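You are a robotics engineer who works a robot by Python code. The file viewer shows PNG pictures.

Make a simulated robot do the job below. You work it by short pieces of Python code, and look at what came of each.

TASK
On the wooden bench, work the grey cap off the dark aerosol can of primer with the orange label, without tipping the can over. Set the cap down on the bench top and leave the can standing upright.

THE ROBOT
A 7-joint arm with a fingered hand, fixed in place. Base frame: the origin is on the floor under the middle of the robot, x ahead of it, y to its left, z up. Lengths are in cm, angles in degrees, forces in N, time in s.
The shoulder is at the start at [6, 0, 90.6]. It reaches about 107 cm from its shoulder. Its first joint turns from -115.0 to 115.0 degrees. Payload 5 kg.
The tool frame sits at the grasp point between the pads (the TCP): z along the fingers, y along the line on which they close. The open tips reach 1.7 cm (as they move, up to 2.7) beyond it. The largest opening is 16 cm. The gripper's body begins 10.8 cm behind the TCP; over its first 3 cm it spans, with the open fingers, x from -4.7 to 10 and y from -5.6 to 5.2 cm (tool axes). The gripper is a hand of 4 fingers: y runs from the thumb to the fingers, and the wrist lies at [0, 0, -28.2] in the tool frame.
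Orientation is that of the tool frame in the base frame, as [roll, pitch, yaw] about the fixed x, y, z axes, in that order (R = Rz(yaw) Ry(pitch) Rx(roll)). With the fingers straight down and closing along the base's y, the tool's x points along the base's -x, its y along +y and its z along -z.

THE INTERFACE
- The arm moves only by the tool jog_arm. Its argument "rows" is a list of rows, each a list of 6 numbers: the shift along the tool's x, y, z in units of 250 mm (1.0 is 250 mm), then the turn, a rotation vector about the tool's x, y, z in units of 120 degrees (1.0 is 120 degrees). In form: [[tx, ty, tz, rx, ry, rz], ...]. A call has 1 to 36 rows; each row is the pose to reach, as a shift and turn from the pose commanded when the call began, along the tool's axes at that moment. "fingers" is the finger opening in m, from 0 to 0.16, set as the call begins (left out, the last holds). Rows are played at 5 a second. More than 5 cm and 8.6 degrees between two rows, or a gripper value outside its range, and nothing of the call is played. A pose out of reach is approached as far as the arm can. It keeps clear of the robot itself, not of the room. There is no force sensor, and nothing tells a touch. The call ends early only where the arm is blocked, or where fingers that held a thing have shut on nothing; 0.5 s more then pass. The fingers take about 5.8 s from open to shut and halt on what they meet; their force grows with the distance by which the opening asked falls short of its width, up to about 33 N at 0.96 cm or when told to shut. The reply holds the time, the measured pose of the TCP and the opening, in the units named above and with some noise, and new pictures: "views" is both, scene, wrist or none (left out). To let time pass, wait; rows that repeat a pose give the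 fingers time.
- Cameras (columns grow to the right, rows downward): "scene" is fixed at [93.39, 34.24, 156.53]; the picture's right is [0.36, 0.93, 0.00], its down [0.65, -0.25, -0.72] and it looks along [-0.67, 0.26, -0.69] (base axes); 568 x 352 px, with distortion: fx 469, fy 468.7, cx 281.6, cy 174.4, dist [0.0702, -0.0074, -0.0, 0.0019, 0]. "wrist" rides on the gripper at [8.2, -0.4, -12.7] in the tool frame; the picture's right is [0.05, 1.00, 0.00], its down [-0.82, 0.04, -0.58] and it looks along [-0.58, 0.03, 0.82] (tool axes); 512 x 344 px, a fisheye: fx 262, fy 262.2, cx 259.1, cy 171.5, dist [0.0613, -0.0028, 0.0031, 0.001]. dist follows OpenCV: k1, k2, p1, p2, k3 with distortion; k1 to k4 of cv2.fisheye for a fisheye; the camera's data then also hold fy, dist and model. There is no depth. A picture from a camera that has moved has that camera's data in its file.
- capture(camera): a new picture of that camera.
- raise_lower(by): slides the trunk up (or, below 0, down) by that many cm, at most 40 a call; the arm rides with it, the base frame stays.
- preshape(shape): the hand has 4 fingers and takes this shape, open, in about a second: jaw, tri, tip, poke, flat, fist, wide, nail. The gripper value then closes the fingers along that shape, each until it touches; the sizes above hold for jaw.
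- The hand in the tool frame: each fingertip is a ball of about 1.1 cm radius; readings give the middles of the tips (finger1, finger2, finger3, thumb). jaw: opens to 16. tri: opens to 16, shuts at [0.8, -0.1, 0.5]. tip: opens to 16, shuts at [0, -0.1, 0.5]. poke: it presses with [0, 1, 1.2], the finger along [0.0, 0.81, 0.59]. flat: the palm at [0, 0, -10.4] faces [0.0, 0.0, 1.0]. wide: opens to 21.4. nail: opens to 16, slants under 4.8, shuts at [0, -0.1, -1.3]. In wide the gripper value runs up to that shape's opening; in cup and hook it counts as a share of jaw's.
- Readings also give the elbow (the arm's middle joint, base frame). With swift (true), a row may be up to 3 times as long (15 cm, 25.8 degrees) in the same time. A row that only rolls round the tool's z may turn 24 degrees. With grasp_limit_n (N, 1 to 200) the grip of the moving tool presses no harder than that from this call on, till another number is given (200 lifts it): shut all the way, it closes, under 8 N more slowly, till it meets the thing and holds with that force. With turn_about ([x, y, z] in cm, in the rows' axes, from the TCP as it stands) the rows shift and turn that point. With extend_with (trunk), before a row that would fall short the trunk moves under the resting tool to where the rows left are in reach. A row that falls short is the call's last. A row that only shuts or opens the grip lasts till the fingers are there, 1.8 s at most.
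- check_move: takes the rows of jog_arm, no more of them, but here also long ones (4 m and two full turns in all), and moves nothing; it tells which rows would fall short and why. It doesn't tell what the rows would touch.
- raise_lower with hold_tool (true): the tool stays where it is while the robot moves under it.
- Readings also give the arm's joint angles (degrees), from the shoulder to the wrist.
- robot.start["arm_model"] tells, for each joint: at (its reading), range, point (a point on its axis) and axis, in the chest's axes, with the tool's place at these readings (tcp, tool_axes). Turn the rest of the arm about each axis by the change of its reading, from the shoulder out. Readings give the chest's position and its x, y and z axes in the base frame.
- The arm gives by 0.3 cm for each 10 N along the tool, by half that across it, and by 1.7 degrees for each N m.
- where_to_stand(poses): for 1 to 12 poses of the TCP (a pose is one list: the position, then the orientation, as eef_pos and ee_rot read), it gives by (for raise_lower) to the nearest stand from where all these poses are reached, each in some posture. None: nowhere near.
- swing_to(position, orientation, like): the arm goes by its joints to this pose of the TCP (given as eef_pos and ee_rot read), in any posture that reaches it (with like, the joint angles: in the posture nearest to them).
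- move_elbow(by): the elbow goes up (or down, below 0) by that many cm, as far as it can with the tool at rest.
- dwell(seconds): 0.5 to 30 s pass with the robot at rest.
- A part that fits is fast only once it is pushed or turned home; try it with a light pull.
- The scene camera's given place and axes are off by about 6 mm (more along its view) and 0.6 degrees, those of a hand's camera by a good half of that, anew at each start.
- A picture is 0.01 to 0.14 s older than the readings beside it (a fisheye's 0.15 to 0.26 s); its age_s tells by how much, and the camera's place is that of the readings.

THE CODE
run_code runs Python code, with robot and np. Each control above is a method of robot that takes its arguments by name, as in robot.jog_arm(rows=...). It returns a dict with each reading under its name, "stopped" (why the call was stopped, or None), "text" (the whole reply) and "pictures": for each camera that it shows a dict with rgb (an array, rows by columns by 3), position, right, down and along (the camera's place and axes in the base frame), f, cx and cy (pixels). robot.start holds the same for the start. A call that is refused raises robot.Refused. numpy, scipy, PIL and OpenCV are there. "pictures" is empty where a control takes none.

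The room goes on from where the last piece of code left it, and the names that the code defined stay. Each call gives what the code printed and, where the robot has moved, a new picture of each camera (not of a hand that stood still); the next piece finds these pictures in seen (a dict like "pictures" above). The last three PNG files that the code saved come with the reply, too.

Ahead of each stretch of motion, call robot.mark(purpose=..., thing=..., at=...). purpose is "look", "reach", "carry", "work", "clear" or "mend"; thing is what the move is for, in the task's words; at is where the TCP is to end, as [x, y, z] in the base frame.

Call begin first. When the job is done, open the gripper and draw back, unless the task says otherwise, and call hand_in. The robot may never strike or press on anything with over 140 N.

Request:
begin()

```text
The code runs in /workdir/runs/start0.
clock: 0.0
eef_pos: [41.15, 35.82, 119.23]
ee_rot: [179.8, 0.0, -180.0]
width: 16.0
shape: jaw
fingertips: [[3.0, 9.02, 0.67], [-0.07, 8.96, 0.72], [-2.94, 9.0, 0.74], [-0.02, -9.19, 0.43]]
joint angles: [-42.2, 20.5, 6.1, 41.6, -76.1, 163.4, -116.9]
elbow: [18.42, 11.76, 125.61]
trunk travel left (down, up): [-51.5, 47.5]
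chest position: [0.16, 0.06, 90.6]
chest axes: [[1.0, 0.0, 0.0], [0.0, 1.0, -0.0002], [0.0, 0.0002, 1.0]]
at 0 s; pictures: scene, wrist
```

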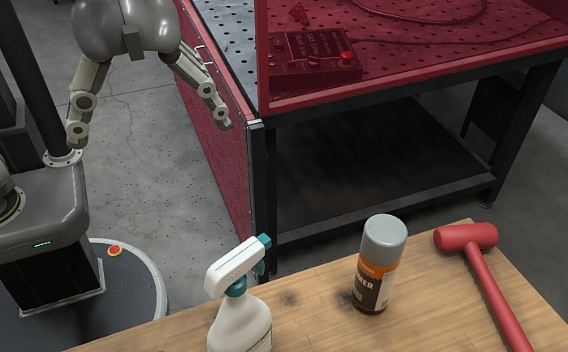

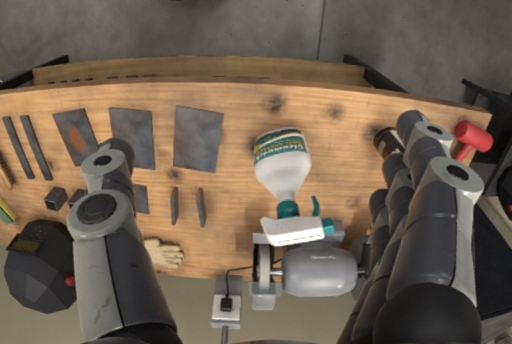

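```python
from PIL import Image
import cv2
s=robot.start
for k,v in s.items():
    if k!='pictures': print(k,v)
for c,p in s['pictures'].items():
    print(c,{k:v for k,v in p.items() if k!='rgb'})
    Image.fromarray(p['rgb']).resize((p['rgb'].shape[1]*3,p['rgb'].shape[0]*3),Image.LANCZOS).save(c+'0.png')
```

```text
stopped None
text clock: 0.0
eef_pos: [41.15, 35.82, 119.23]
ee_rot: [179.8, 0.0, -180.0]
width: 16.0
shape: jaw
fingertips: [[3.0, 9.02, 0.67], [-0.07, 8.96, 0.72], [-2.94, 9.0, 0.74], [-0.02, -9.19, 0.43]]
joint angles: [-42.2, 20.5, 6.1, 41.6, -76.1, 163.4, -116.9]
elbow: [18.42, 11.76, 125.61]
trunk travel left (down, up): [-51.5, 47.5]
chest position: [0.16, 0.06, 90.6]
chest axes: [[1.0, 0.0, 0.0], [0.0, 1.0, -0.0002], [0.0, 0.0002, 1.0]]
clock 0.0
eef_pos [41.15, 35.82, 119.23]
ee_rot [179.8, 0.0, -180.0]
width 16.0
shape jaw
fingertips [[3.0, 9.02, 0.67], [-0.07, 8.96, 0.72], [-2.94, 9.0, 0.74], [-0.02, -9.19, 0.43]]
joint angles [-42.2, 20.5, 6.1, 41.6, -76.1, 163.4, -116.9]
elbow [18.42, 11.76, 125.61]
trunk travel left (down, up) [-51.5, 47.5]
chest position [0.16, 0.06, 90.6]
chest axes [[1.0, 0.0, 0.0], [0.0, 1.0, -0.0002], [0.0, 0.0002, 1.0]]
arm_model {'at': [-42.22, 20.52, 6.1, 41.57, -76.13, 163.42, -116.91], 'range': [[-112.0, 112.0], [-18.0, 155.0], [-147.0, 147.0], [2.0, 147.0], [-164.0, 164.0], [-164.0, 164.0], [-172.0, 172.0]], 'point': [[6.0, -0.01, -9.99], [6.0, -0.02, 0.01], [9.01, 2.72, 10.88], [18.48, 11.88, 34.86], [24.94, 18.51, 44.26], [41.1, 35.71, 56.81], [41.1, 35.72, 49.81]], 'axis': [[0.0, 0.0002, -1.0], [-0.672, 0.7405, 0.0001], [0.2596, 0.2354, 0.9366], [-0.7419, 0.6695, 0.0373], [0.6044, 0.6436, 0.4695], [0.3924, 0.7726, -0.499], [0.0003, 0.0013, -1.0]], 'slides': [False, False, False, False, False, False, False], 'tcp':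 [41.11, 35.75, 28.64], 'tool_axes': [[-1.0, 0.0005, -0.0003], [0.0005, 1.0, 0.0013], [0.0003, 0.0013, -1.0]]}
scene {'position': array([ 93.39,  34.24, 156.53]), 'right': array([0.3606, 0.9327, 0.    ]), 'down': array([ 0.6481, -0.2505, -0.7192]), 'along': array([-0.6708,  0.2593, -0.6948]), 'f': 469.0, 'cx': 281.6, 'cy': 174.4, 'fy': 468.7, 'dist': array([ 0.0702, -0.0074, -0.    ,  0.0019,  0.    ]), 'model': 'radial', 'age_s': 0.083}
wrist {'position': array([ 32.91,  35.46, 131.89]), 'right': array([-0.0506,  0.9987,  0.0031]), 'down': array([0.8153, 0.0395, 0.5778]), 'along': array([ 0.5769,  0.0317, -0.8162]), 'f': 262.0, 'cx': 259.1, 'cy': 171.5, 'fy': 262.2, 'dist': array([ 0.0613, -0.0028,  0.0031,  0.001 ]), 'model': 'fisheye', 'age_s': 0.228}
at 0 s; pictures: scene0.png, wrist0.png
```

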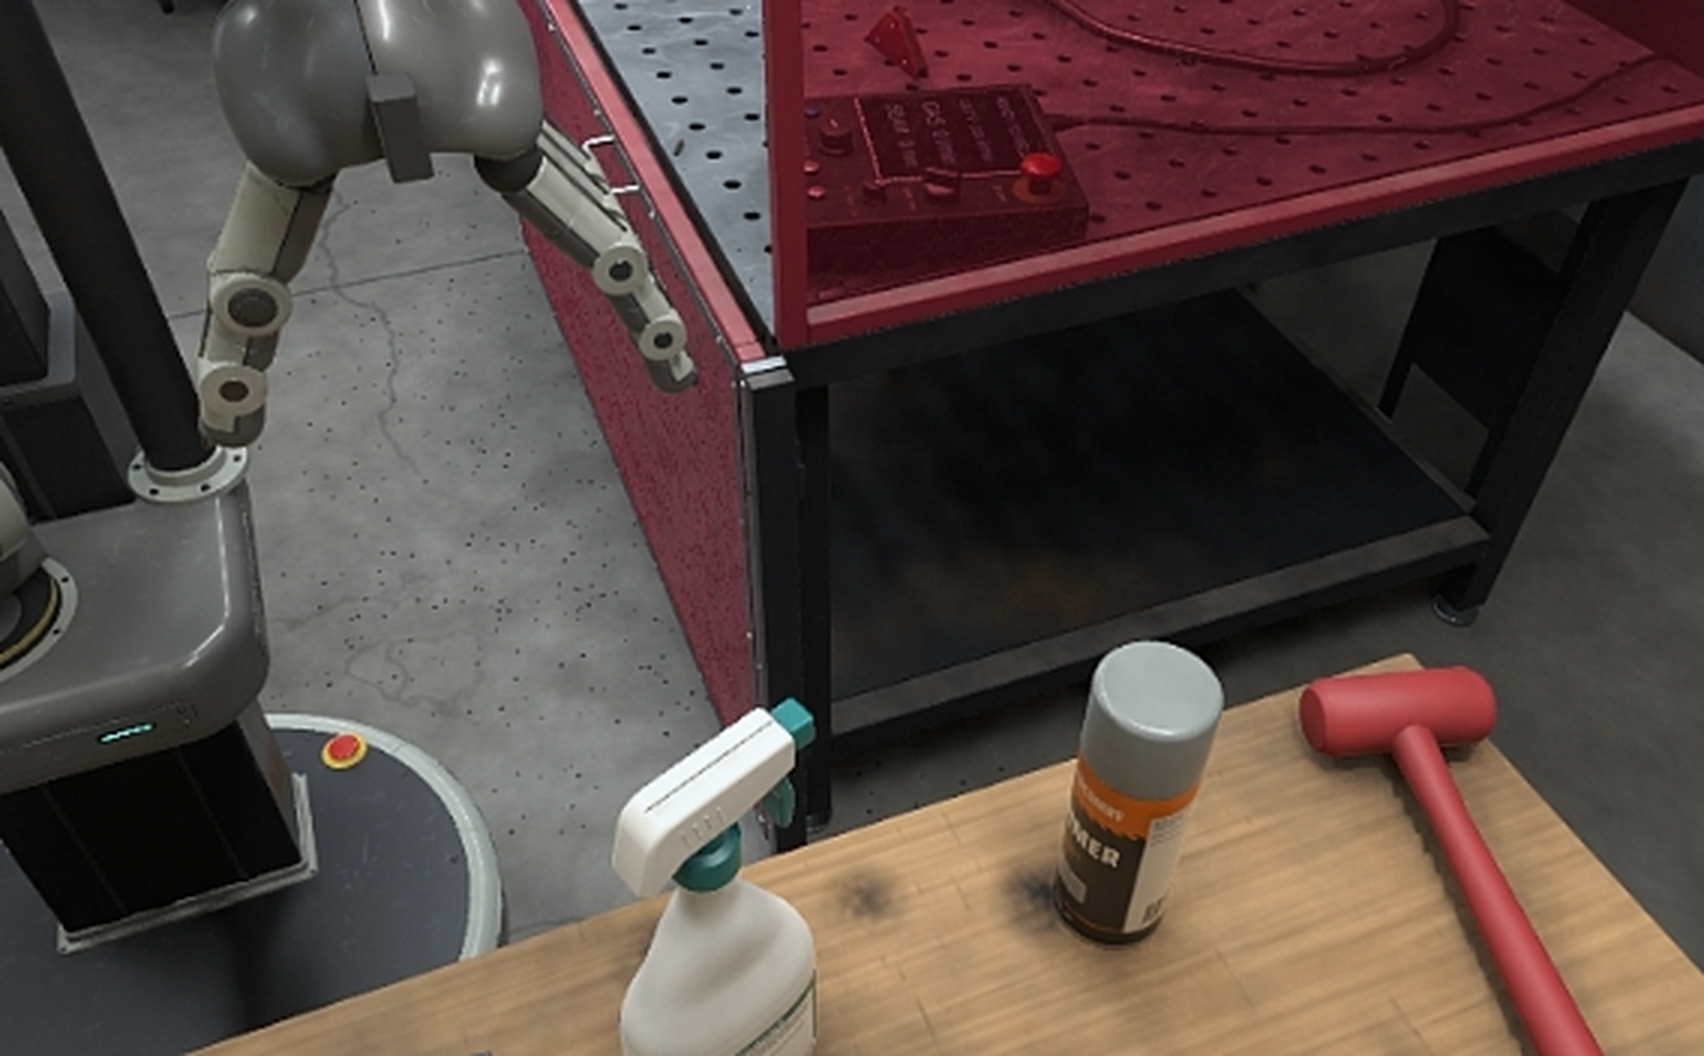

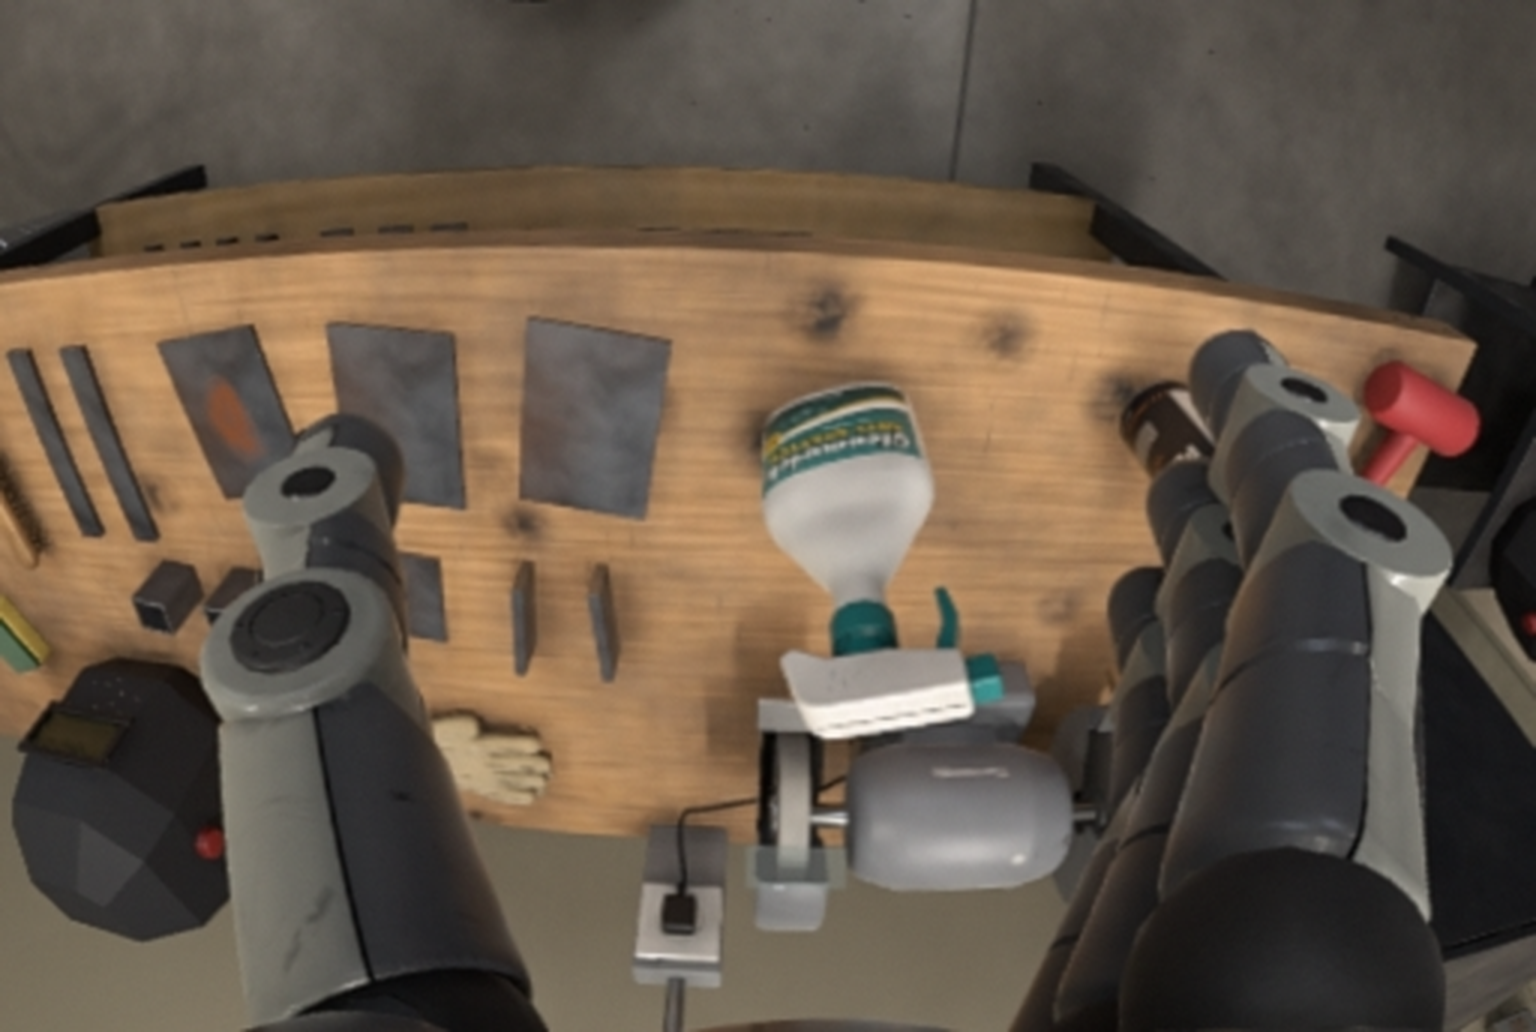

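```python
from scipy.spatial.transform import Rotation as Rot
from scipy.optimize import least_squares
def KD(p):
    K=np.array([[p['f'],0,p['cx']],[0,p['fy'],p['cy']],[0,0,1.]]);return K,np.array(p['dist'],float)
def Rc(p): return np.array([p['right'],p['down'],p['along']]).T
def ray(p,uv):
    K,D=KD(p);a=np.array(uv,float).reshape(-1,1,2)
    n=cv2.fisheye.undistortPoints(a,K,D) if p['model']=='fisheye' else cv2.undistortPoints(a,K,D)
    n=n.reshape(-1,2);d=np.c_[n,np.ones(len(n))]@Rc(p).T
    d/=np.linalg.norm(d,axis=1)[:,None]
    return d[0] if np.ndim(uv)==1 else d
def proj(p,X):
    K,D=KD(p);X=np.array(X,float);c=(X.reshape(-1,3)-p['position'])@Rc(p)
    if p['model']=='fisheye':
        r=np.hypot(c[:,0],c[:,1]);th=np.arctan2(r,c[:,2]);td=th*(1+D[0]*th**2+D[1]*th**4+D[2]*th**6+D[3]*th**8)
        u=np.c_[K[0,0]*td*c[:,0]/r+K[0,2],K[1,1]*td*c[:,1]/r+K[1,2]]
    else: u=cv2.projectPoints(c.reshape(-1,1,3),np.zeros(3),np.zeros(3),K,D)[0].reshape(-1,2)
    return u[0] if X.ndim==1 else u
def tri(obs):
    A=np.zeros((3,3));b=np.zeros(3)
    for p,uv in obs:
        d=ray(p,uv);M=np.eye(3)-np.outer(d,d);A+=M;b+=M@p['position']
    X=np.linalg.solve(A,b)
    return X,[np.round(proj(p,X)-uv,1) for p,uv in obs]
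def onz(p,uv,z):
    d=ray(p,uv);return p['position']+d*(z-p['position'][2])/d[2]
def avg(cam,n=8):
    ps=[robot.capture(camera=cam)['pictures'][cam] for i in range(n)]
    p=dict(ps[0]);p['rgb']=np.mean([q['rgb'].astype(float) for q in ps],0).round().astype(np.uint8)
    for k in ['position','right','down','along']: p[k]=np.mean([q[k] for q in ps],0)
    return p
def crop(p,box,name,sc=8,pts=None):
    x0,y0,x1,y1=box
    im=cv2.resize(p['rgb'][y0:y1,x0:x1],None,fx=sc,fy=sc,interpolation=cv2.INTER_CUBIC)
    for x in range((x0//10+1)*10,x1,10):
        X=int((x-x0+.5)*sc);cv2.line(im,(X,0),(X,8),(255,255,0),1);cv2.putText(im,str(x),(X-12,20),0,.4,(255,255,0))
    for y in range((y0//10+1)*10,y1,10):
        Y=int((y-y0+.5)*sc);cv2.line(im,(0,Y),(8,Y),(255,255,0),1);cv2.putText(im,str(y),(10,Y+4),0,.4,(255,255,0))
    if pts is not None:
        for u in pts: cv2.circle(im,(int((u[0]-x0+.5)*sc),int((u[1]-y0+.5)*sc)),1,(0,255,0),-1)
    Image.fromarray(im).save(name)
S0=avg('scene',4);W0=avg('wrist',4)
for nm,a,b in [('knot',(866/3,895/3),(1003/3,335/3)),('corner',(1411/3,655/3),(1476/3,345/3)),('knot2',(1035/3,897/3),(1122/3,400/3)),('nozzle',(795/3,712/3),(987/3,688/3))]:
    print(nm,tri([(S0,np.array(a)-.33),(W0,np.array(b)-.33)]))
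crop(S0,(330,200,430,330),'c1.png')
crop(W0,(350,90,500,190),'c2.png')
print(robot.capture(camera='scene')['text'])
```

```text
knot (array([51.90363463, 51.72390709, 82.65862444]), [array([ 0.9, -0.6]), array([-0.9, -0.1])])
corner (array([47.46728484, 93.82378728, 82.69758295]), [array([ 1.8, -2.7]), array([-2.5, -0.3])])
knot2 (array([55.77179892, 61.11328264, 83.33078088]), [array([ 2.4, -2. ]), array([-2.5, -0.3])])
nozzle (array([ 57.64307433,  45.80336927, 109.2405807 ]), [array([ 0.4, -0.3]), array([-0.5, -0.1])])
taken
at 0 s; pictures: c1.png, c2.png
```

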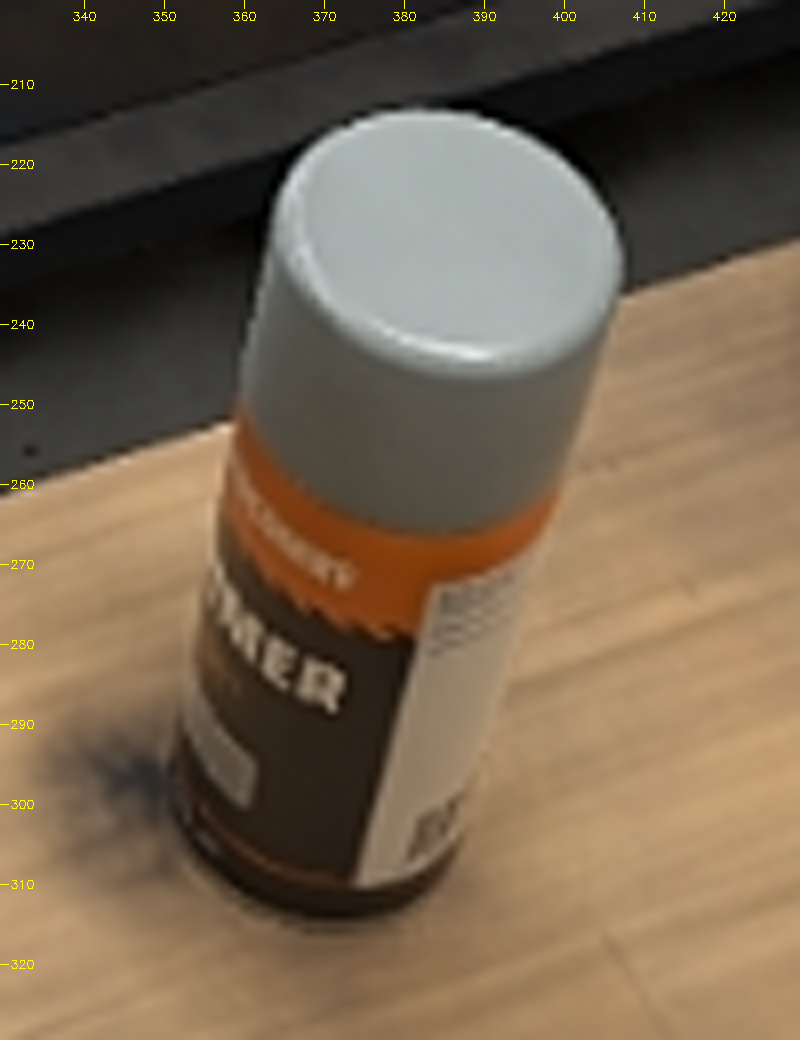

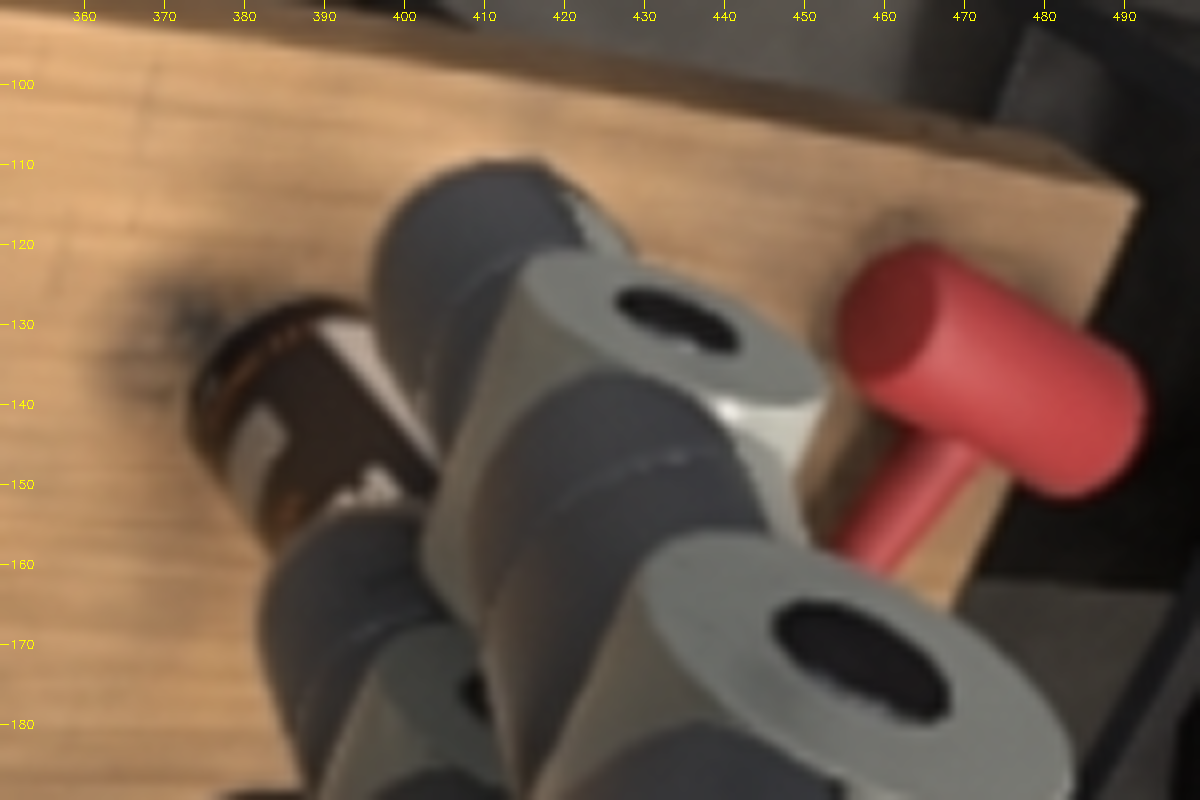

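```python
def circ(x,y,z,r,n=180):
    a=np.linspace(0,2*np.pi,n,endpoint=False);return np.c_[x+r*np.cos(a),y+r*np.sin(a),np.full(n,z)]
def hull_d(p,P,pts):
    h=cv2.convexHull(proj(p,P).astype(np.float32))
    return np.array([cv2.pointPolygonTest(h,(float(u),float(v)),True) for u,v in pts])
def c2p(box,pts,sc=8): return [(box[0]+x/sc-.5,box[1]+y/sc-.5) for x,y in pts]
sil=c2p((330,200),[(420,108),(330,128),(285,175),(265,255),(243,380),(215,520),(182,690),(166,780),(195,855),(260,903),(340,920),(420,895),(465,825),(505,680),(560,490),(600,355),(625,260),(600,190),(520,128)])
seam=c2p((330,200),[(250,430),(290,482),(360,522),(440,535),(510,521),(550,495)])
silw=c2p((350,90),[(186,420),(200,375),(250,322),(320,297),(210,480),(250,530)])
def canpts(x,y,z0,H,r,f=0.5):
    return np.vstack([circ(x,y,z0,r)]+[circ(x,y,z0+H-f+f*np.sin(a),r-f+f*np.cos(a)) for a in np.linspace(0,np.pi/2,5)])
for z0 in [82,82.7,83.5]:
    def res(q):
        x,y,H,r,hs=q
        return np.r_[hull_d(S0,canpts(x,y,z0,H,r),sil),hull_d(S0,circ(x,y,z0+hs,r),seam)]
    o=least_squares(res,[57,66,19,3.3,14],diff_step=1e-3)
    print(z0,o.x.round(2),np.abs(o.fun).max(), hull_d(W0,canpts(o.x[0],o.x[1],z0,o.x[2],o.x[3]),silw).round(1))
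for nm,uv in [('edge',(62,351)),('edge',(260,285)),('corner',(470,218)),('redge',(567,323)),('mallet head',(440,250)),('handle',(510,351))]:
    print(nm,onz(S0,uv,82.7).round(1))
for nm,uv,z in [('spray base',(280,128),82.7),('grinder base',(342,222),82.7),('spray top back',(270,244),110)]:
    print(nm,onz(W0,uv,z).round(1))
```

```text
82 [56.73 65.14 19.64  3.24 14.25] 0.5072986004037742 [ 1.   3.8  5.5  3.8 -0.6  0. ]
82.7 [57.07 64.85 19.46  3.21 14.12] 0.5070804810910712 [2.3 3.3 3.3 1.1 1.2 1.9]
83.5 [57.46 64.52 19.25  3.17 13.97] 0.5067106661674456 [ 2.7  2.   0.5 -2.1  3.3  4.1]
edge [47.5 14.2 82.7]
edge [47.7 47.7 82.7]
corner [47.9 93.  82.7]
redge [72.5 93.2 82.7]
mallet head [52.6 82.6 82.7]
handle [73.2 81.2 82.7]
spray base [56.4 41.1 82.7]
grinder base [83.8 61.3 82.7]
spray top back [ 59.9  38.3 110. ]
at 0 s; pictures: none, as the robot has not moved
```

```python
def Rtool(az,tilt):
    R0=np.array([[-1,0,0],[0,1,0],[0,0,-1.]])
    return Rot.from_euler('z',az,degrees=True).as_matrix()@Rot.from_euler('y',-tilt,degrees=True).as_matrix()@R0
def rpy(R): return list(Rot.from_matrix(R).as_euler('xyz',degrees=True))
def Rof(e): return Rot.from_euler('xyz',e,degrees=True).as_matrix()
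def rows_of(poses,p0,R0):
    return [list(map(float,np.r_[R0.T@(np.array(p)-p0)/25,Rot.from_matrix(R0.T@R).as_rotvec(degrees=True)/120])) for p,R in poses]
print(Rtool(52,25).round(2))
for t in [0,10,15,20,25,30]:
    print(t,robot.where_to_stand(poses=[[57,65,z]+rpy(Rtool(52,t)) for z in (100,110)]+[[54,56,87]+rpy(Rtool(52,t))]))
def ortho(p,name,z=82.7,xr=(40,100),yr=(0,100),sc=12):
    xs=np.arange(xr[0],xr[1],1/sc);ys=np.arange(yr[0],yr[1],1/sc)
    Y,X=np.meshgrid(ys,xs);u=proj(p,np.c_[X.ravel(),Y.ravel(),np.full(X.size,z)]).astype(np.float32).reshape(X.shape+(2,))
    im=cv2.remap(p['rgb'],u[...,0],u[...,1],cv2.INTER_CUBIC)
    for x in range(xr[0],xr[1],10):
        cv2.line(im,(0,(x-xr[0])*sc),(im.shape[1],(x-xr[0])*sc),(0,255,255),1);cv2.putText(im,str(x),(2,(x-xr[0])*sc+14),0,.5,(255,255,0))
    for y in range(yr[0],yr[1],10):
        cv2.line(im,((y-yr[0])*sc,0),((y-yr[0])*sc,im.shape[0]),(0,255,255),1);cv2.putText(im,str(y),((y-yr[0])*sc+2,30),0,.5,(255,255,0))
    Image.fromarray(im).save(name)
ortho(W0,'o1.png')
print('weld table leg',onz(S0,(272,277),0),onz(S0,(485,205),0))
```

```text
[[-0.56 -0.79  0.26]
 [-0.71  0.62  0.33]
 [-0.42  0.   -0.91]]
0 {'stopped': None, 'text': 'by: None', 'by': None, 'pictures': {}}
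10 {'stopped': None, 'text': 'by: None', 'by': None, 'pictures': {}}
15 {'stopped': None, 'text': 'by: None', 'by': None, 'pictures': {}}
20 {'stopped': None, 'text': 'by: 40.0', 'by': 40.0, 'pictures': {}}
25 {'stopped': None, 'text': 'by: 30.0', 'by': 30.0, 'pictures': {}}
30 {'stopped': None, 'text': 'by: 30.0', 'by': 30.0, 'pictures': {}}
weld table leg [-5.26021287 68.33681608  0.        ] [ -6.95063748 169.75423172   0.        ]
at 0 s; pictures: scene, wrist, o1.png
```

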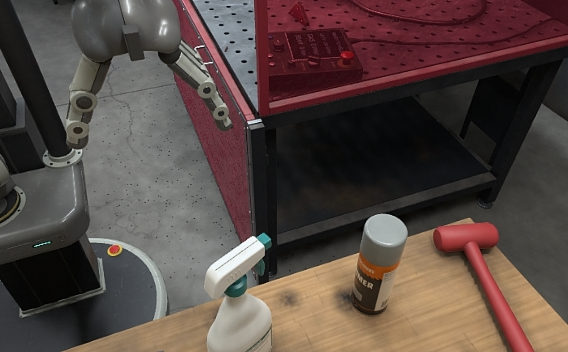

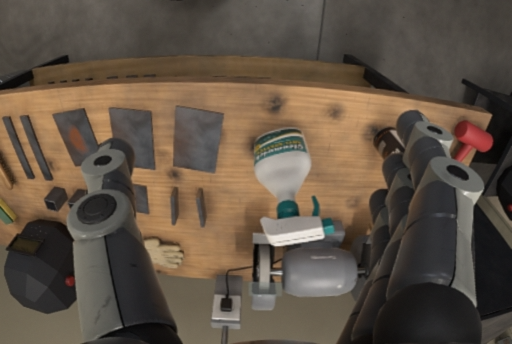

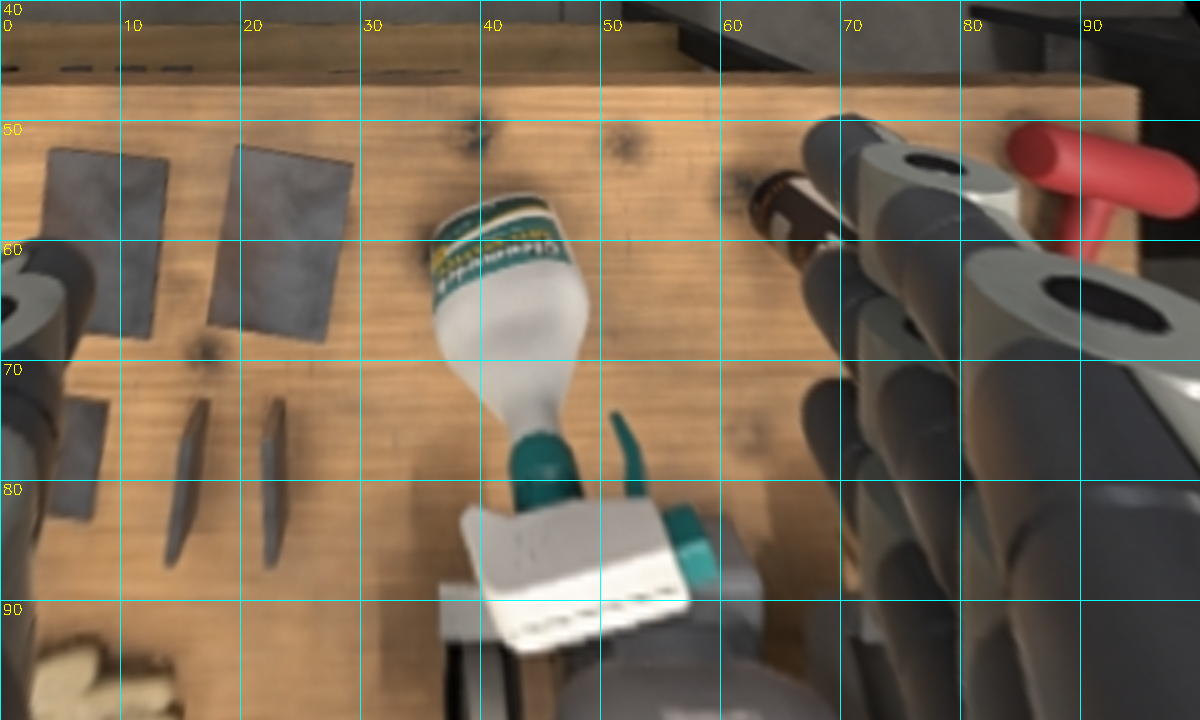

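```python
from scipy.spatial.transform import Slerp
AM=s['arm_model']
def fk(q):
    T=np.eye(4);pts=[]
    for i in range(7):
        a=np.array(AM['axis'][i]);a=a/np.linalg.norm(a);p=np.array(AM['point'][i])
        pts.append((T@np.r_[p,1])[:3])
        R=Rot.from_rotvec(a*np.radians(q[i]-AM['at'][i])).as_matrix();M=np.eye(4);M[:3,:3]=R;M[:3,3]=p-R@p;T=T@M
    return (T@np.r_[AM['tcp'],1])[:3],T[:3,:3]@np.array(AM['tool_axes']).T,np.array(pts)
lo,hi=np.array(AM['range']).T
def ik(p,R,q0,ch):
    def f(q):
        pp,RR,_=fk(q);return np.r_[pp+ch-p,Rot.from_matrix(RR@R.T).as_rotvec(degrees=True)*.5,(q-q0)*.01]
    o=least_squares(f,np.clip(q0,lo+.01,hi-.01),bounds=(lo,hi));return o.x,np.abs(o.fun[:6]).max()
def ease(n): 
    t=np.arange(1,n+1)/n;return 0.35*t+0.65*(3*t**2-2*t**3)
def bez(P,t):
    P=[np.array(p,float) for p in P]
    while len(P)>1: P=[a*(1-t)+b*t for a,b in zip(P[:-1],P[1:])]
    return P[0]
def path(P,Ra,Rb,n):
    sl=Slerp([0,1],Rot.from_matrix([Ra,Rb]));return [(bez(P,t),sl(min(t,1)).as_matrix()) for t in ease(n)]
RG=Rtool(52,25)
can=np.array([57.1,65.1])
G=np.r_[can,99.3]-RG[:,2]*1.4
PRE=G-RG[:,2]*9
p0=np.array(s['eef_pos']);R0=Rof(s['ee_rot'])
pl=path([p0,[48,55,119],PRE],R0,RG,14)
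q=np.array(AM['at'])
for p,R in pl:
    q,e=ik(p,R,q,np.array([0,0,120.6]))
    th=p+R@np.array([0,-9.3,.5])
    d=min(np.linalg.norm(th-bez([[60,37,110],[57.5,46.5,110]],t)) for t in np.linspace(0,1,10))
    print(p.round(1),q.round(0),round(e,2),'thumb-spray',round(d,1),'elbow',(fk(q)[2][3]+[0,0,120.6]).round(0))
print(robot.check_move(rows=rows_of(pl,p0,R0))['text'])
```

```text
[ 41.6  37.1 119.2] [-40.  13.   8.  97. -25.  82. -67.] 0.04 thumb-spray 22.0 elbow [ 16.   9. 157.]
[ 42.3  39.  119.1] [-41.  15.   8.  95. -26.  80. -68.] 0.0 thumb-spray 20.3 elbow [ 16.   9. 157.]
[ 43.2  41.4 118.9] [-41.  18.   9.  92. -27.  79. -69.] 0.0 thumb-spray 18.2 elbow [ 17.  11. 156.]
[ 44.3  43.9 118.6] [-42.  20.  10.  89. -28.  77. -70.] 0.0 thumb-spray 15.9 elbow [ 18.  12. 156.]
[ 45.4  46.6 118.1] [-43.  23.  10.  86. -28.  75. -72.] 0.0 thumb-spray 13.4 elbow [ 19.  13. 155.]
[ 46.6  49.3 117.4] [-44.  26.  11.  83. -29.  73. -74.] 0.0 thumb-spray 10.8 elbow [ 20.  15. 154.]
[ 47.9  51.9 116.5] [-44.  29.  12.  80. -30.  70. -77.] 0.0 thumb-spray 8.2 elbow [ 21.  16. 153.]
[ 49.1  54.2 115.4] [-44.  32.  13.  78. -30.  67. -79.] 0.0 thumb-spray 5.7 elbow [ 22.  17. 151.]
[ 50.3  56.2 114.2] [-44.  35.  14.  76. -30.  63. -82.] 0.0 thumb-spray 4.3 elbow [ 23.  18. 150.]
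[ 51.4  57.9 112.9] [-44.  37.  14.  74. -31.  60. -85.] 0.0 thumb-spray 4.9 elbow [ 24.  19. 149.]
[ 52.4  59.3 111.6] [-43.  39.  15.  73. -31.  56. -87.] 0.0 thumb-spray 6.6 elbow [ 25.  19. 148.]
[ 53.3  60.4 110.4] [-42.  41.  16.  72. -31.  53. -89.] 0.0 thumb-spray 8.3 elbow [ 26.  20. 147.]
[ 54.   61.2 109.4] [-42.  42.  17.  72. -31.  51. -91.] 0.0 thumb-spray 9.7 elbow [ 27.  20. 147.]
[ 54.4  61.6 108.7] [-41.  43.  18.  72. -31.  49. -93.] 0.0 thumb-spray 10.7 elbow [ 27.  20. 146.]
would fall short: row 3, 4, 5, 6, 7, 8, 9, 10, 11, 12, 13, 14 (row 3: joint 6 at its end (1 is at the shoulder); short by 1.4 cm and 2.0 degrees; the last pose is in reach with the trunk moved by 15.0 cm; with extend_with the robot looks for a place from which the rows are in reach)
fingertips at the last pose, as now bent (base frame): [[45.8, 65.2, 106.8], [47.5, 67.3, 108.0], [49.1, 69.5, 109.3], [61.7, 56.0, 108.3]]
at 0 s; pictures: scene, wrist
```

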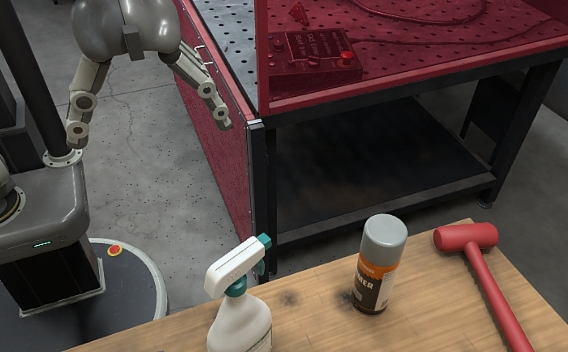

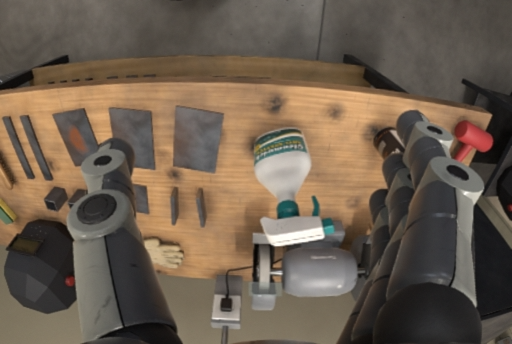

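```python
robot.mark(purpose='reach',thing='grey cap of the primer can',at=[float(v) for v in PRE])
r=robot.raise_lower(by=26,hold_tool=True);print(r['text'])
p0=np.array(r['eef_pos']);R0=Rof(r['ee_rot'])
pl=path([p0,[45,50,119.5],PRE-RG[:,2]*10,PRE],R0,RG,14)
for p,R in pl:
    th=p+R@np.array([0,-9.3,.5])
    print(round(min(np.linalg.norm(th-bez([[60,37,110],[57.5,46.5,110]],t)) for t in np.linspace(0,1,10)),1),end=' ')
c=robot.check_move(rows=rows_of(pl,p0,R0));print(c['text'])
if 'would fall short: row' not in c['text'] and r['stopped'] is None:
    r=robot.jog_arm(rows=rows_of(pl,p0,R0),fingers=0.095);print(r['text'])
    cp,cR=pl[-1]
```

```text
clock: 4.3
eef_pos: [41.03, 35.7, 119.01]
ee_rot: [179.9, 0.0, -180.0]
width: 16.0
shape: jaw
fingertips: [[2.89, 8.99, 0.66], [-0.06, 9.07, 0.68], [-2.98, 9.03, 0.62], [-0.02, -9.19, 0.43]]
joint angles: [-37.2, 10.9, 9.6, 94.4, -28.0, 89.1, -69.1]
elbow: [14.82, 7.32, 153.71]
trunk travel left (down, up): [-77.5, 21.5]
chest position: [0.17, -0.04, 116.47]
chest axes: [[1.0, 0.0, 0.0], [0.0, 1.0, -0.0001], [0.0, 0.0001, 1.0]]
22.1 20.4 18.3 16.0 13.6 11.0 8.5 6.3 5.4 6.0 7.2 8.6 9.8 10.7 every row is in reach
fingertips at the last pose, as now bent (base frame): [[45.9, 65.3, 107.1], [47.6, 67.4, 108.4], [49.2, 69.6, 109.7], [61.8, 56.2, 108.6]]
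clock: 7.7
eef_pos: [54.49, 61.84, 109.14]
ee_rot: [-180.0, 24.8, -128.2]
width: 9.45
shape: jaw
fingertips: [[2.97, 5.81, 0.6], [-0.04, 5.83, 0.64], [-2.97, 5.82, 0.59], [-0.03, -6.08, 0.42]]
joint angles: [-39.9, 42.0, 20.9, 68.0, -34.2, 56.1, -94.0]
elbow: [27.15, 19.88, 142.76]
joints allow a turn about the tool's z of: [320.0, -90.0]
trunk travel left (down, up): [-77.5, 21.5]
chest position: [0.18, -0.03, 116.46]
chest axes: [[1.0, 0.0, -0.0001], [0.0, 1.0, -0.0002], [0.0001, 0.0002, 1.0]]
at 8 s; pictures: scene, wrist
```

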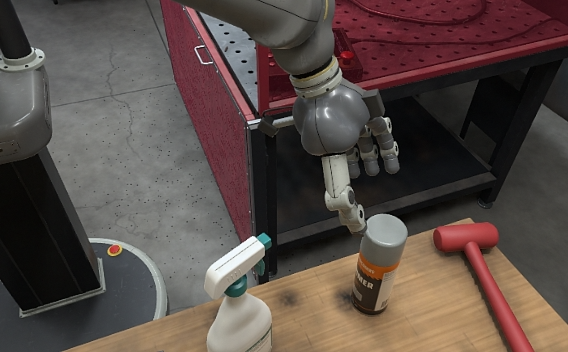

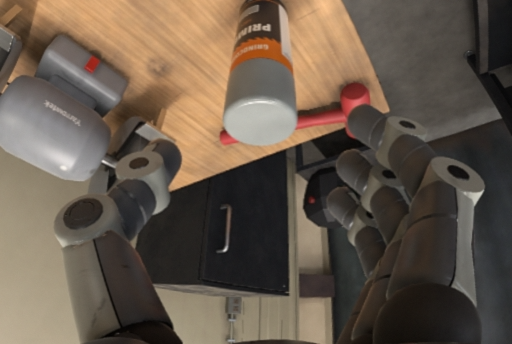

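```python
S1=avg('scene',4);W1=avg('wrist',6)
print({k:v for k,v in W1.items() if k!='rgb'})
P=np.vstack([circ(57.1,65.1,z,3.22,60) for z in (82.7,96.8,101.9)])
crop(W1,(200,0,330,155),'c1.png',7,proj(W1,P))
tips=np.array(r['eef_pos'])+np.array(r['fingertips'])@Rof(r['ee_rot']).T
crop(S1,(310,130,430,270),'c2.png',8,proj(S1,tips))
crop(W1,(110,80,430,260),'c3.png',4,proj(W1,tips))
```

```text
{'position': array([ 46.86,  51.72, 117.18]), 'right': array([-0.8135,  0.5812, -0.0224]), 'down': array([0.2741, 0.4171, 0.8665]), 'along': array([ 0.513 ,  0.6987, -0.4986]), 'f': 262.0, 'cx': 259.1, 'cy': 171.5, 'fy': 262.2, 'dist': array([ 0.0613, -0.0028,  0.0031,  0.001 ]), 'model': 'fisheye', 'age_s': 0.246}
at 8 s; pictures: c1.png, c2.png, c3.png
```

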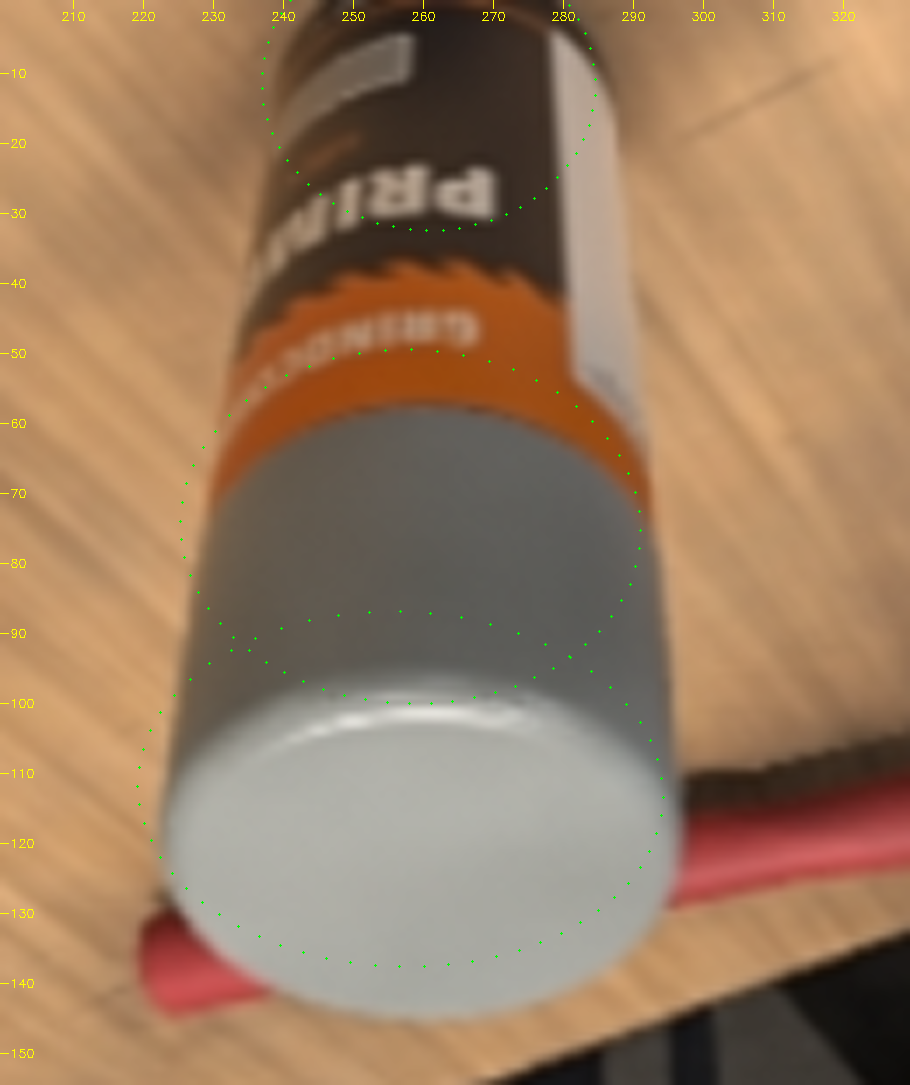

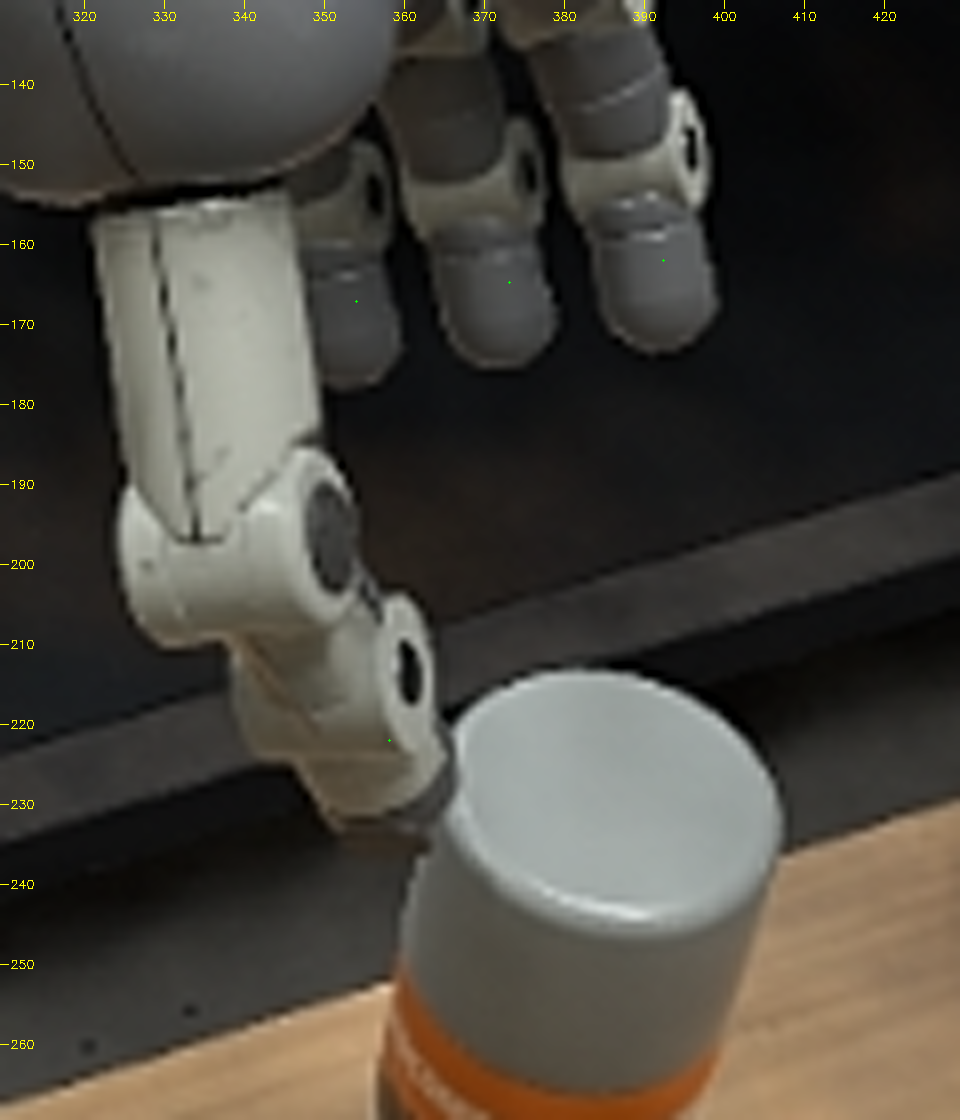

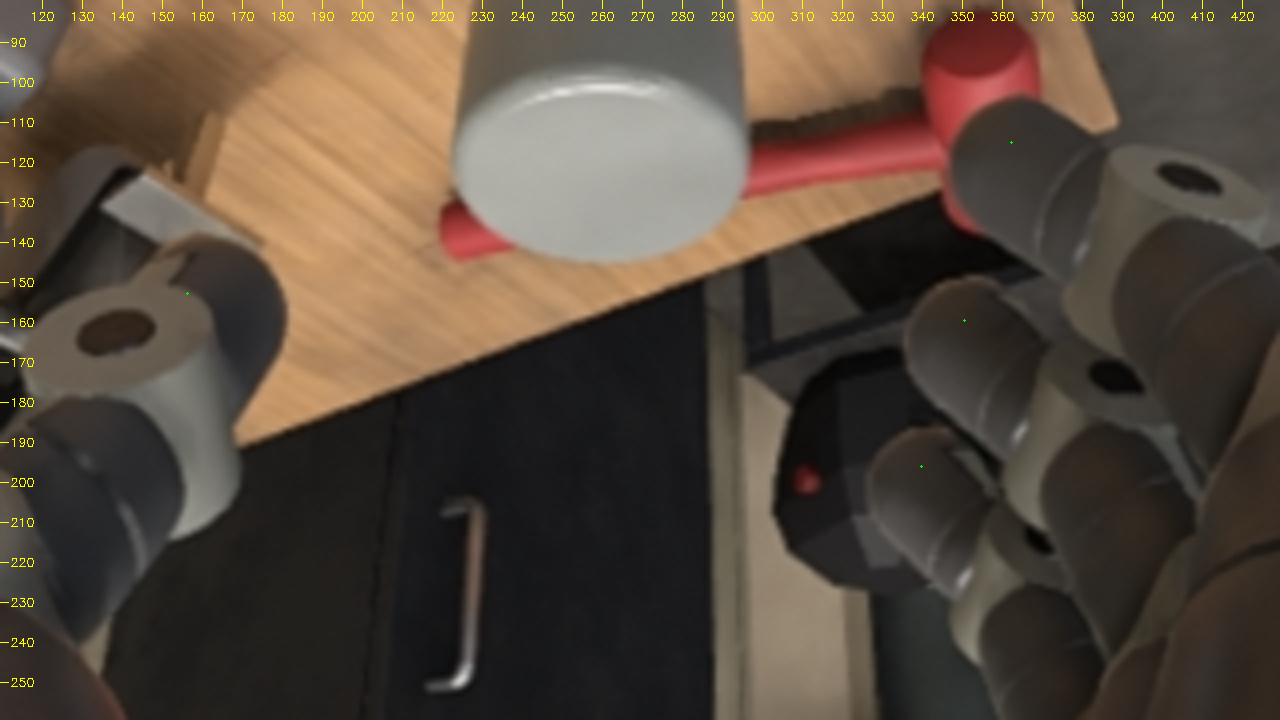

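```python
def adj(p,d):
    q=dict(p);R=Rc(p);q['position']=p['position']+R@d[:3]
    R=R@Rot.from_rotvec(d[3:],degrees=True).as_matrix();q['right'],q['down'],q['along']=R.T;return q
def ball_res(p,C,pts,rad):
    d=ray(p,np.array(pts));v=C-p['position'];L=np.linalg.norm(v)
    return (np.linalg.norm(np.cross(d,v),axis=1)-rad)/L*p['f']
from scipy.spatial import ConvexHull
def hull_d(p,P,pts):
    E=ConvexHull(proj(p,P)).equations
    return (np.array(pts)@E[:,:2].T+E[:,2]).max(1)
tips1=tips.copy()
tips0=np.array(s['eef_pos'])+np.array(s['fingertips'])@Rof(s['ee_rot']).T
bw={0:c2p((110,80),[(950,172),(962,130),(990,104),(958,205)],4),1:c2p((110,80),[(903,345),(913,305),(940,283),(912,378)],4),2:c2p((110,80),[(867,485),(877,452),(902,432),(874,513)],4),3:c2p((110,80),[(287,315),(276,275),(250,248),(281,348)],4)}
bs={0:c2p((310,130),[(401,335),(385,375),(350,391)]),1:c2p((310,130),[(557,310),(540,351),(500,369),(460,355),(442,328)]),2:c2p((310,130),[(718,295),(700,337),(660,353),(622,340),(603,312)])}
bw0=c2p((350,90),[(370,285),(388,222),(440,175),(380,345)])
sil1=c2p((200,0),[(280,120),(248,290),(212,500),(185,650),(160,830),(180,920),(270,988),(420,1020),(560,992),(650,928),(682,830),(668,670),(651,490),(632,290),(617,130)],7)
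seam1=c2p((200,0),[(235,480),(320,422),(420,403),(520,420),(620,480)],7)
LM=[[('S',(866/3-.33,895/3-.33)),('W0',(1003/3-.33,335/3-.33))],
    [('S',(1411/3-.33,655/3-.33)),('W0',(491.8,114.2)),('W1',(389,110.5))],
    [('S',(795/3-.33,712/3-.33)),('W0',(987/3-.33,688/3-.33))]]
def res(v):
    ds,dw=v[:6],v[6:12];x,y,z0,H,rr,hs,rad,f=v[12:20];L=v[20:].reshape(-1,3)
    C={'S':adj(S0,ds),'W0':adj(W0,dw),'W1':adj(W1,dw)}
    P=canpts(x,y,z0,H,rr,f)
    o=[ds/[.5,.5,.8,.5,.5,.5],dw/[.3,.3,.45,.3,.3,.3],[(rad-1.1)/.04,(f-.5)/.2]]
    o+=[hull_d(C['S'],P,sil)/.5,hull_d(C['S'],circ(x,y,z0+hs,rr),seam)/.5,hull_d(C['W1'],P,sil1)/.6,hull_d(C['W1'],circ(x,y,z0+hs,rr),seam1)/.6,hull_d(C['W0'],P,silw)/.8]
    o+=[ball_res(C['W1'],tips1[i],b,rad)/.8 for i,b in bw.items()]+[ball_res(C['S'],tips1[i],b,rad)/.7 for i,b in bs.items()]+[ball_res(C['W0'],tips0[0],bw0,rad)]
    for X,ob in zip(L,LM):
        for c,uv in ob:o.append((proj(C[c],X)-uv)/1.2)
    o.append((L[:2,2]-z0)/.05)
    return np.concatenate(o)
v0=np.r_[np.zeros(12),57.1,65.1,82.7,19.5,3.22,14.1,1.1,.5,51.9,51.7,82.7,47.5,93.8,82.7,57.6,45.8,109.2]
o=least_squares(res,v0)
sd=np.sqrt(np.diag(np.linalg.inv(o.jac.T@o.jac)))
print(o.x.round(2),sd.round(2),np.sqrt(np.mean(o.fun**2)),np.abs(o.fun).max())
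DS,DW=o.x[:6],o.x[6:12];cx_,cy_,ZB,HC,RC,HS=o.x[12:18]
print('cap mid in tool',Rof(r['ee_rot']).T@(np.array([cx_,cy_,ZB+(HC+HS)/2])-r['eef_pos']))
print(cp,rpy(cR))
```

```text
[-3.0000e-02 -3.4000e-01 -9.3000e-01  6.0000e-02  1.0000e-02 -3.6000e-01
 -2.6000e-01 -4.8000e-01 -2.9000e-01 -5.3000e-01 -1.8000e-01 -2.3000e-01
  5.7150e+01  6.5000e+01  8.3150e+01  1.9550e+01  3.2100e+00  1.4300e+01
  1.1300e+00  3.7000e-01  5.1890e+01  5.1520e+01  8.3140e+01  4.7350e+01
  9.3660e+01  8.3140e+01  5.7440e+01  4.5710e+01  1.0931e+02] [0.3  0.32 0.41 0.25 0.24 0.24 0.05 0.06 0.08 0.18 0.15 0.12 0.05 0.06
 0.22 0.2  0.02 0.17 0.02 0.17 0.2  0.18 0.23 0.18 0.28 0.23 0.17 0.14
 0.19] 0.6770787027497859 1.8897329995919214
cap mid in tool [ 0.05323038 -0.13233153  9.96003031]
[ 54.39402626  61.63651156 108.72560099] [np.float64(179.99999999999997), np.float64(24.999999999999996), np.float64(-128.0)]
at 8 s; pictures: none, as the robot has not moved
```

```python
cp=np.array(r['eef_pos']);cR=Rof(r['ee_rot'])
G=cp+cR@np.array([0.03,0,9.35])
robot.mark(purpose='reach',thing='grey cap of the primer can',at=[float(v) for v in G])
pl=path([cp,G],cR,cR,7)
r=robot.jog_arm(rows=rows_of(pl,cp,cR),fingers=0.082);print(r['text'])
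cp,cR=pl[-1]
S2=adj(avg('scene',3),DS);W2=adj(avg('wrist',4),DW)
P=np.vstack([circ(cx_,cy_,z,RC,60) for z in (ZB,ZB+HS,ZB+HC-.3)])
crop(W2,(130,0,400,260),'c1.png',4,proj(W2,P))
crop(S2,(310,170,440,330),'c2.png',6,proj(S2,P))
```

```text
clock: 9.6
eef_pos: [56.82, 64.9, 100.48]
ee_rot: [179.9, 24.8, -128.3]
width: 8.11
shape: jaw
fingertips: [[2.95, 5.01, 0.53], [-0.05, 5.19, 0.59], [-3.05, 5.13, 0.49], [0.05, -5.32, 0.41]]
joint angles: [-42.0, 52.9, 19.4, 61.0, -35.2, 51.4, -92.1]
elbow: [29.56, 23.07, 136.98]
joints allow a turn about the tool's z of: [310.0, -90.0]
trunk travel left (down, up): [-77.5, 21.5]
chest position: [0.17, -0.03, 116.46]
chest axes: [[1.0, 0.0, 0.0], [0.0, 1.0, -0.0002], [0.0, 0.0002, 1.0]]
at 10 s; pictures: scene, wrist, c1.png, c2.png
```

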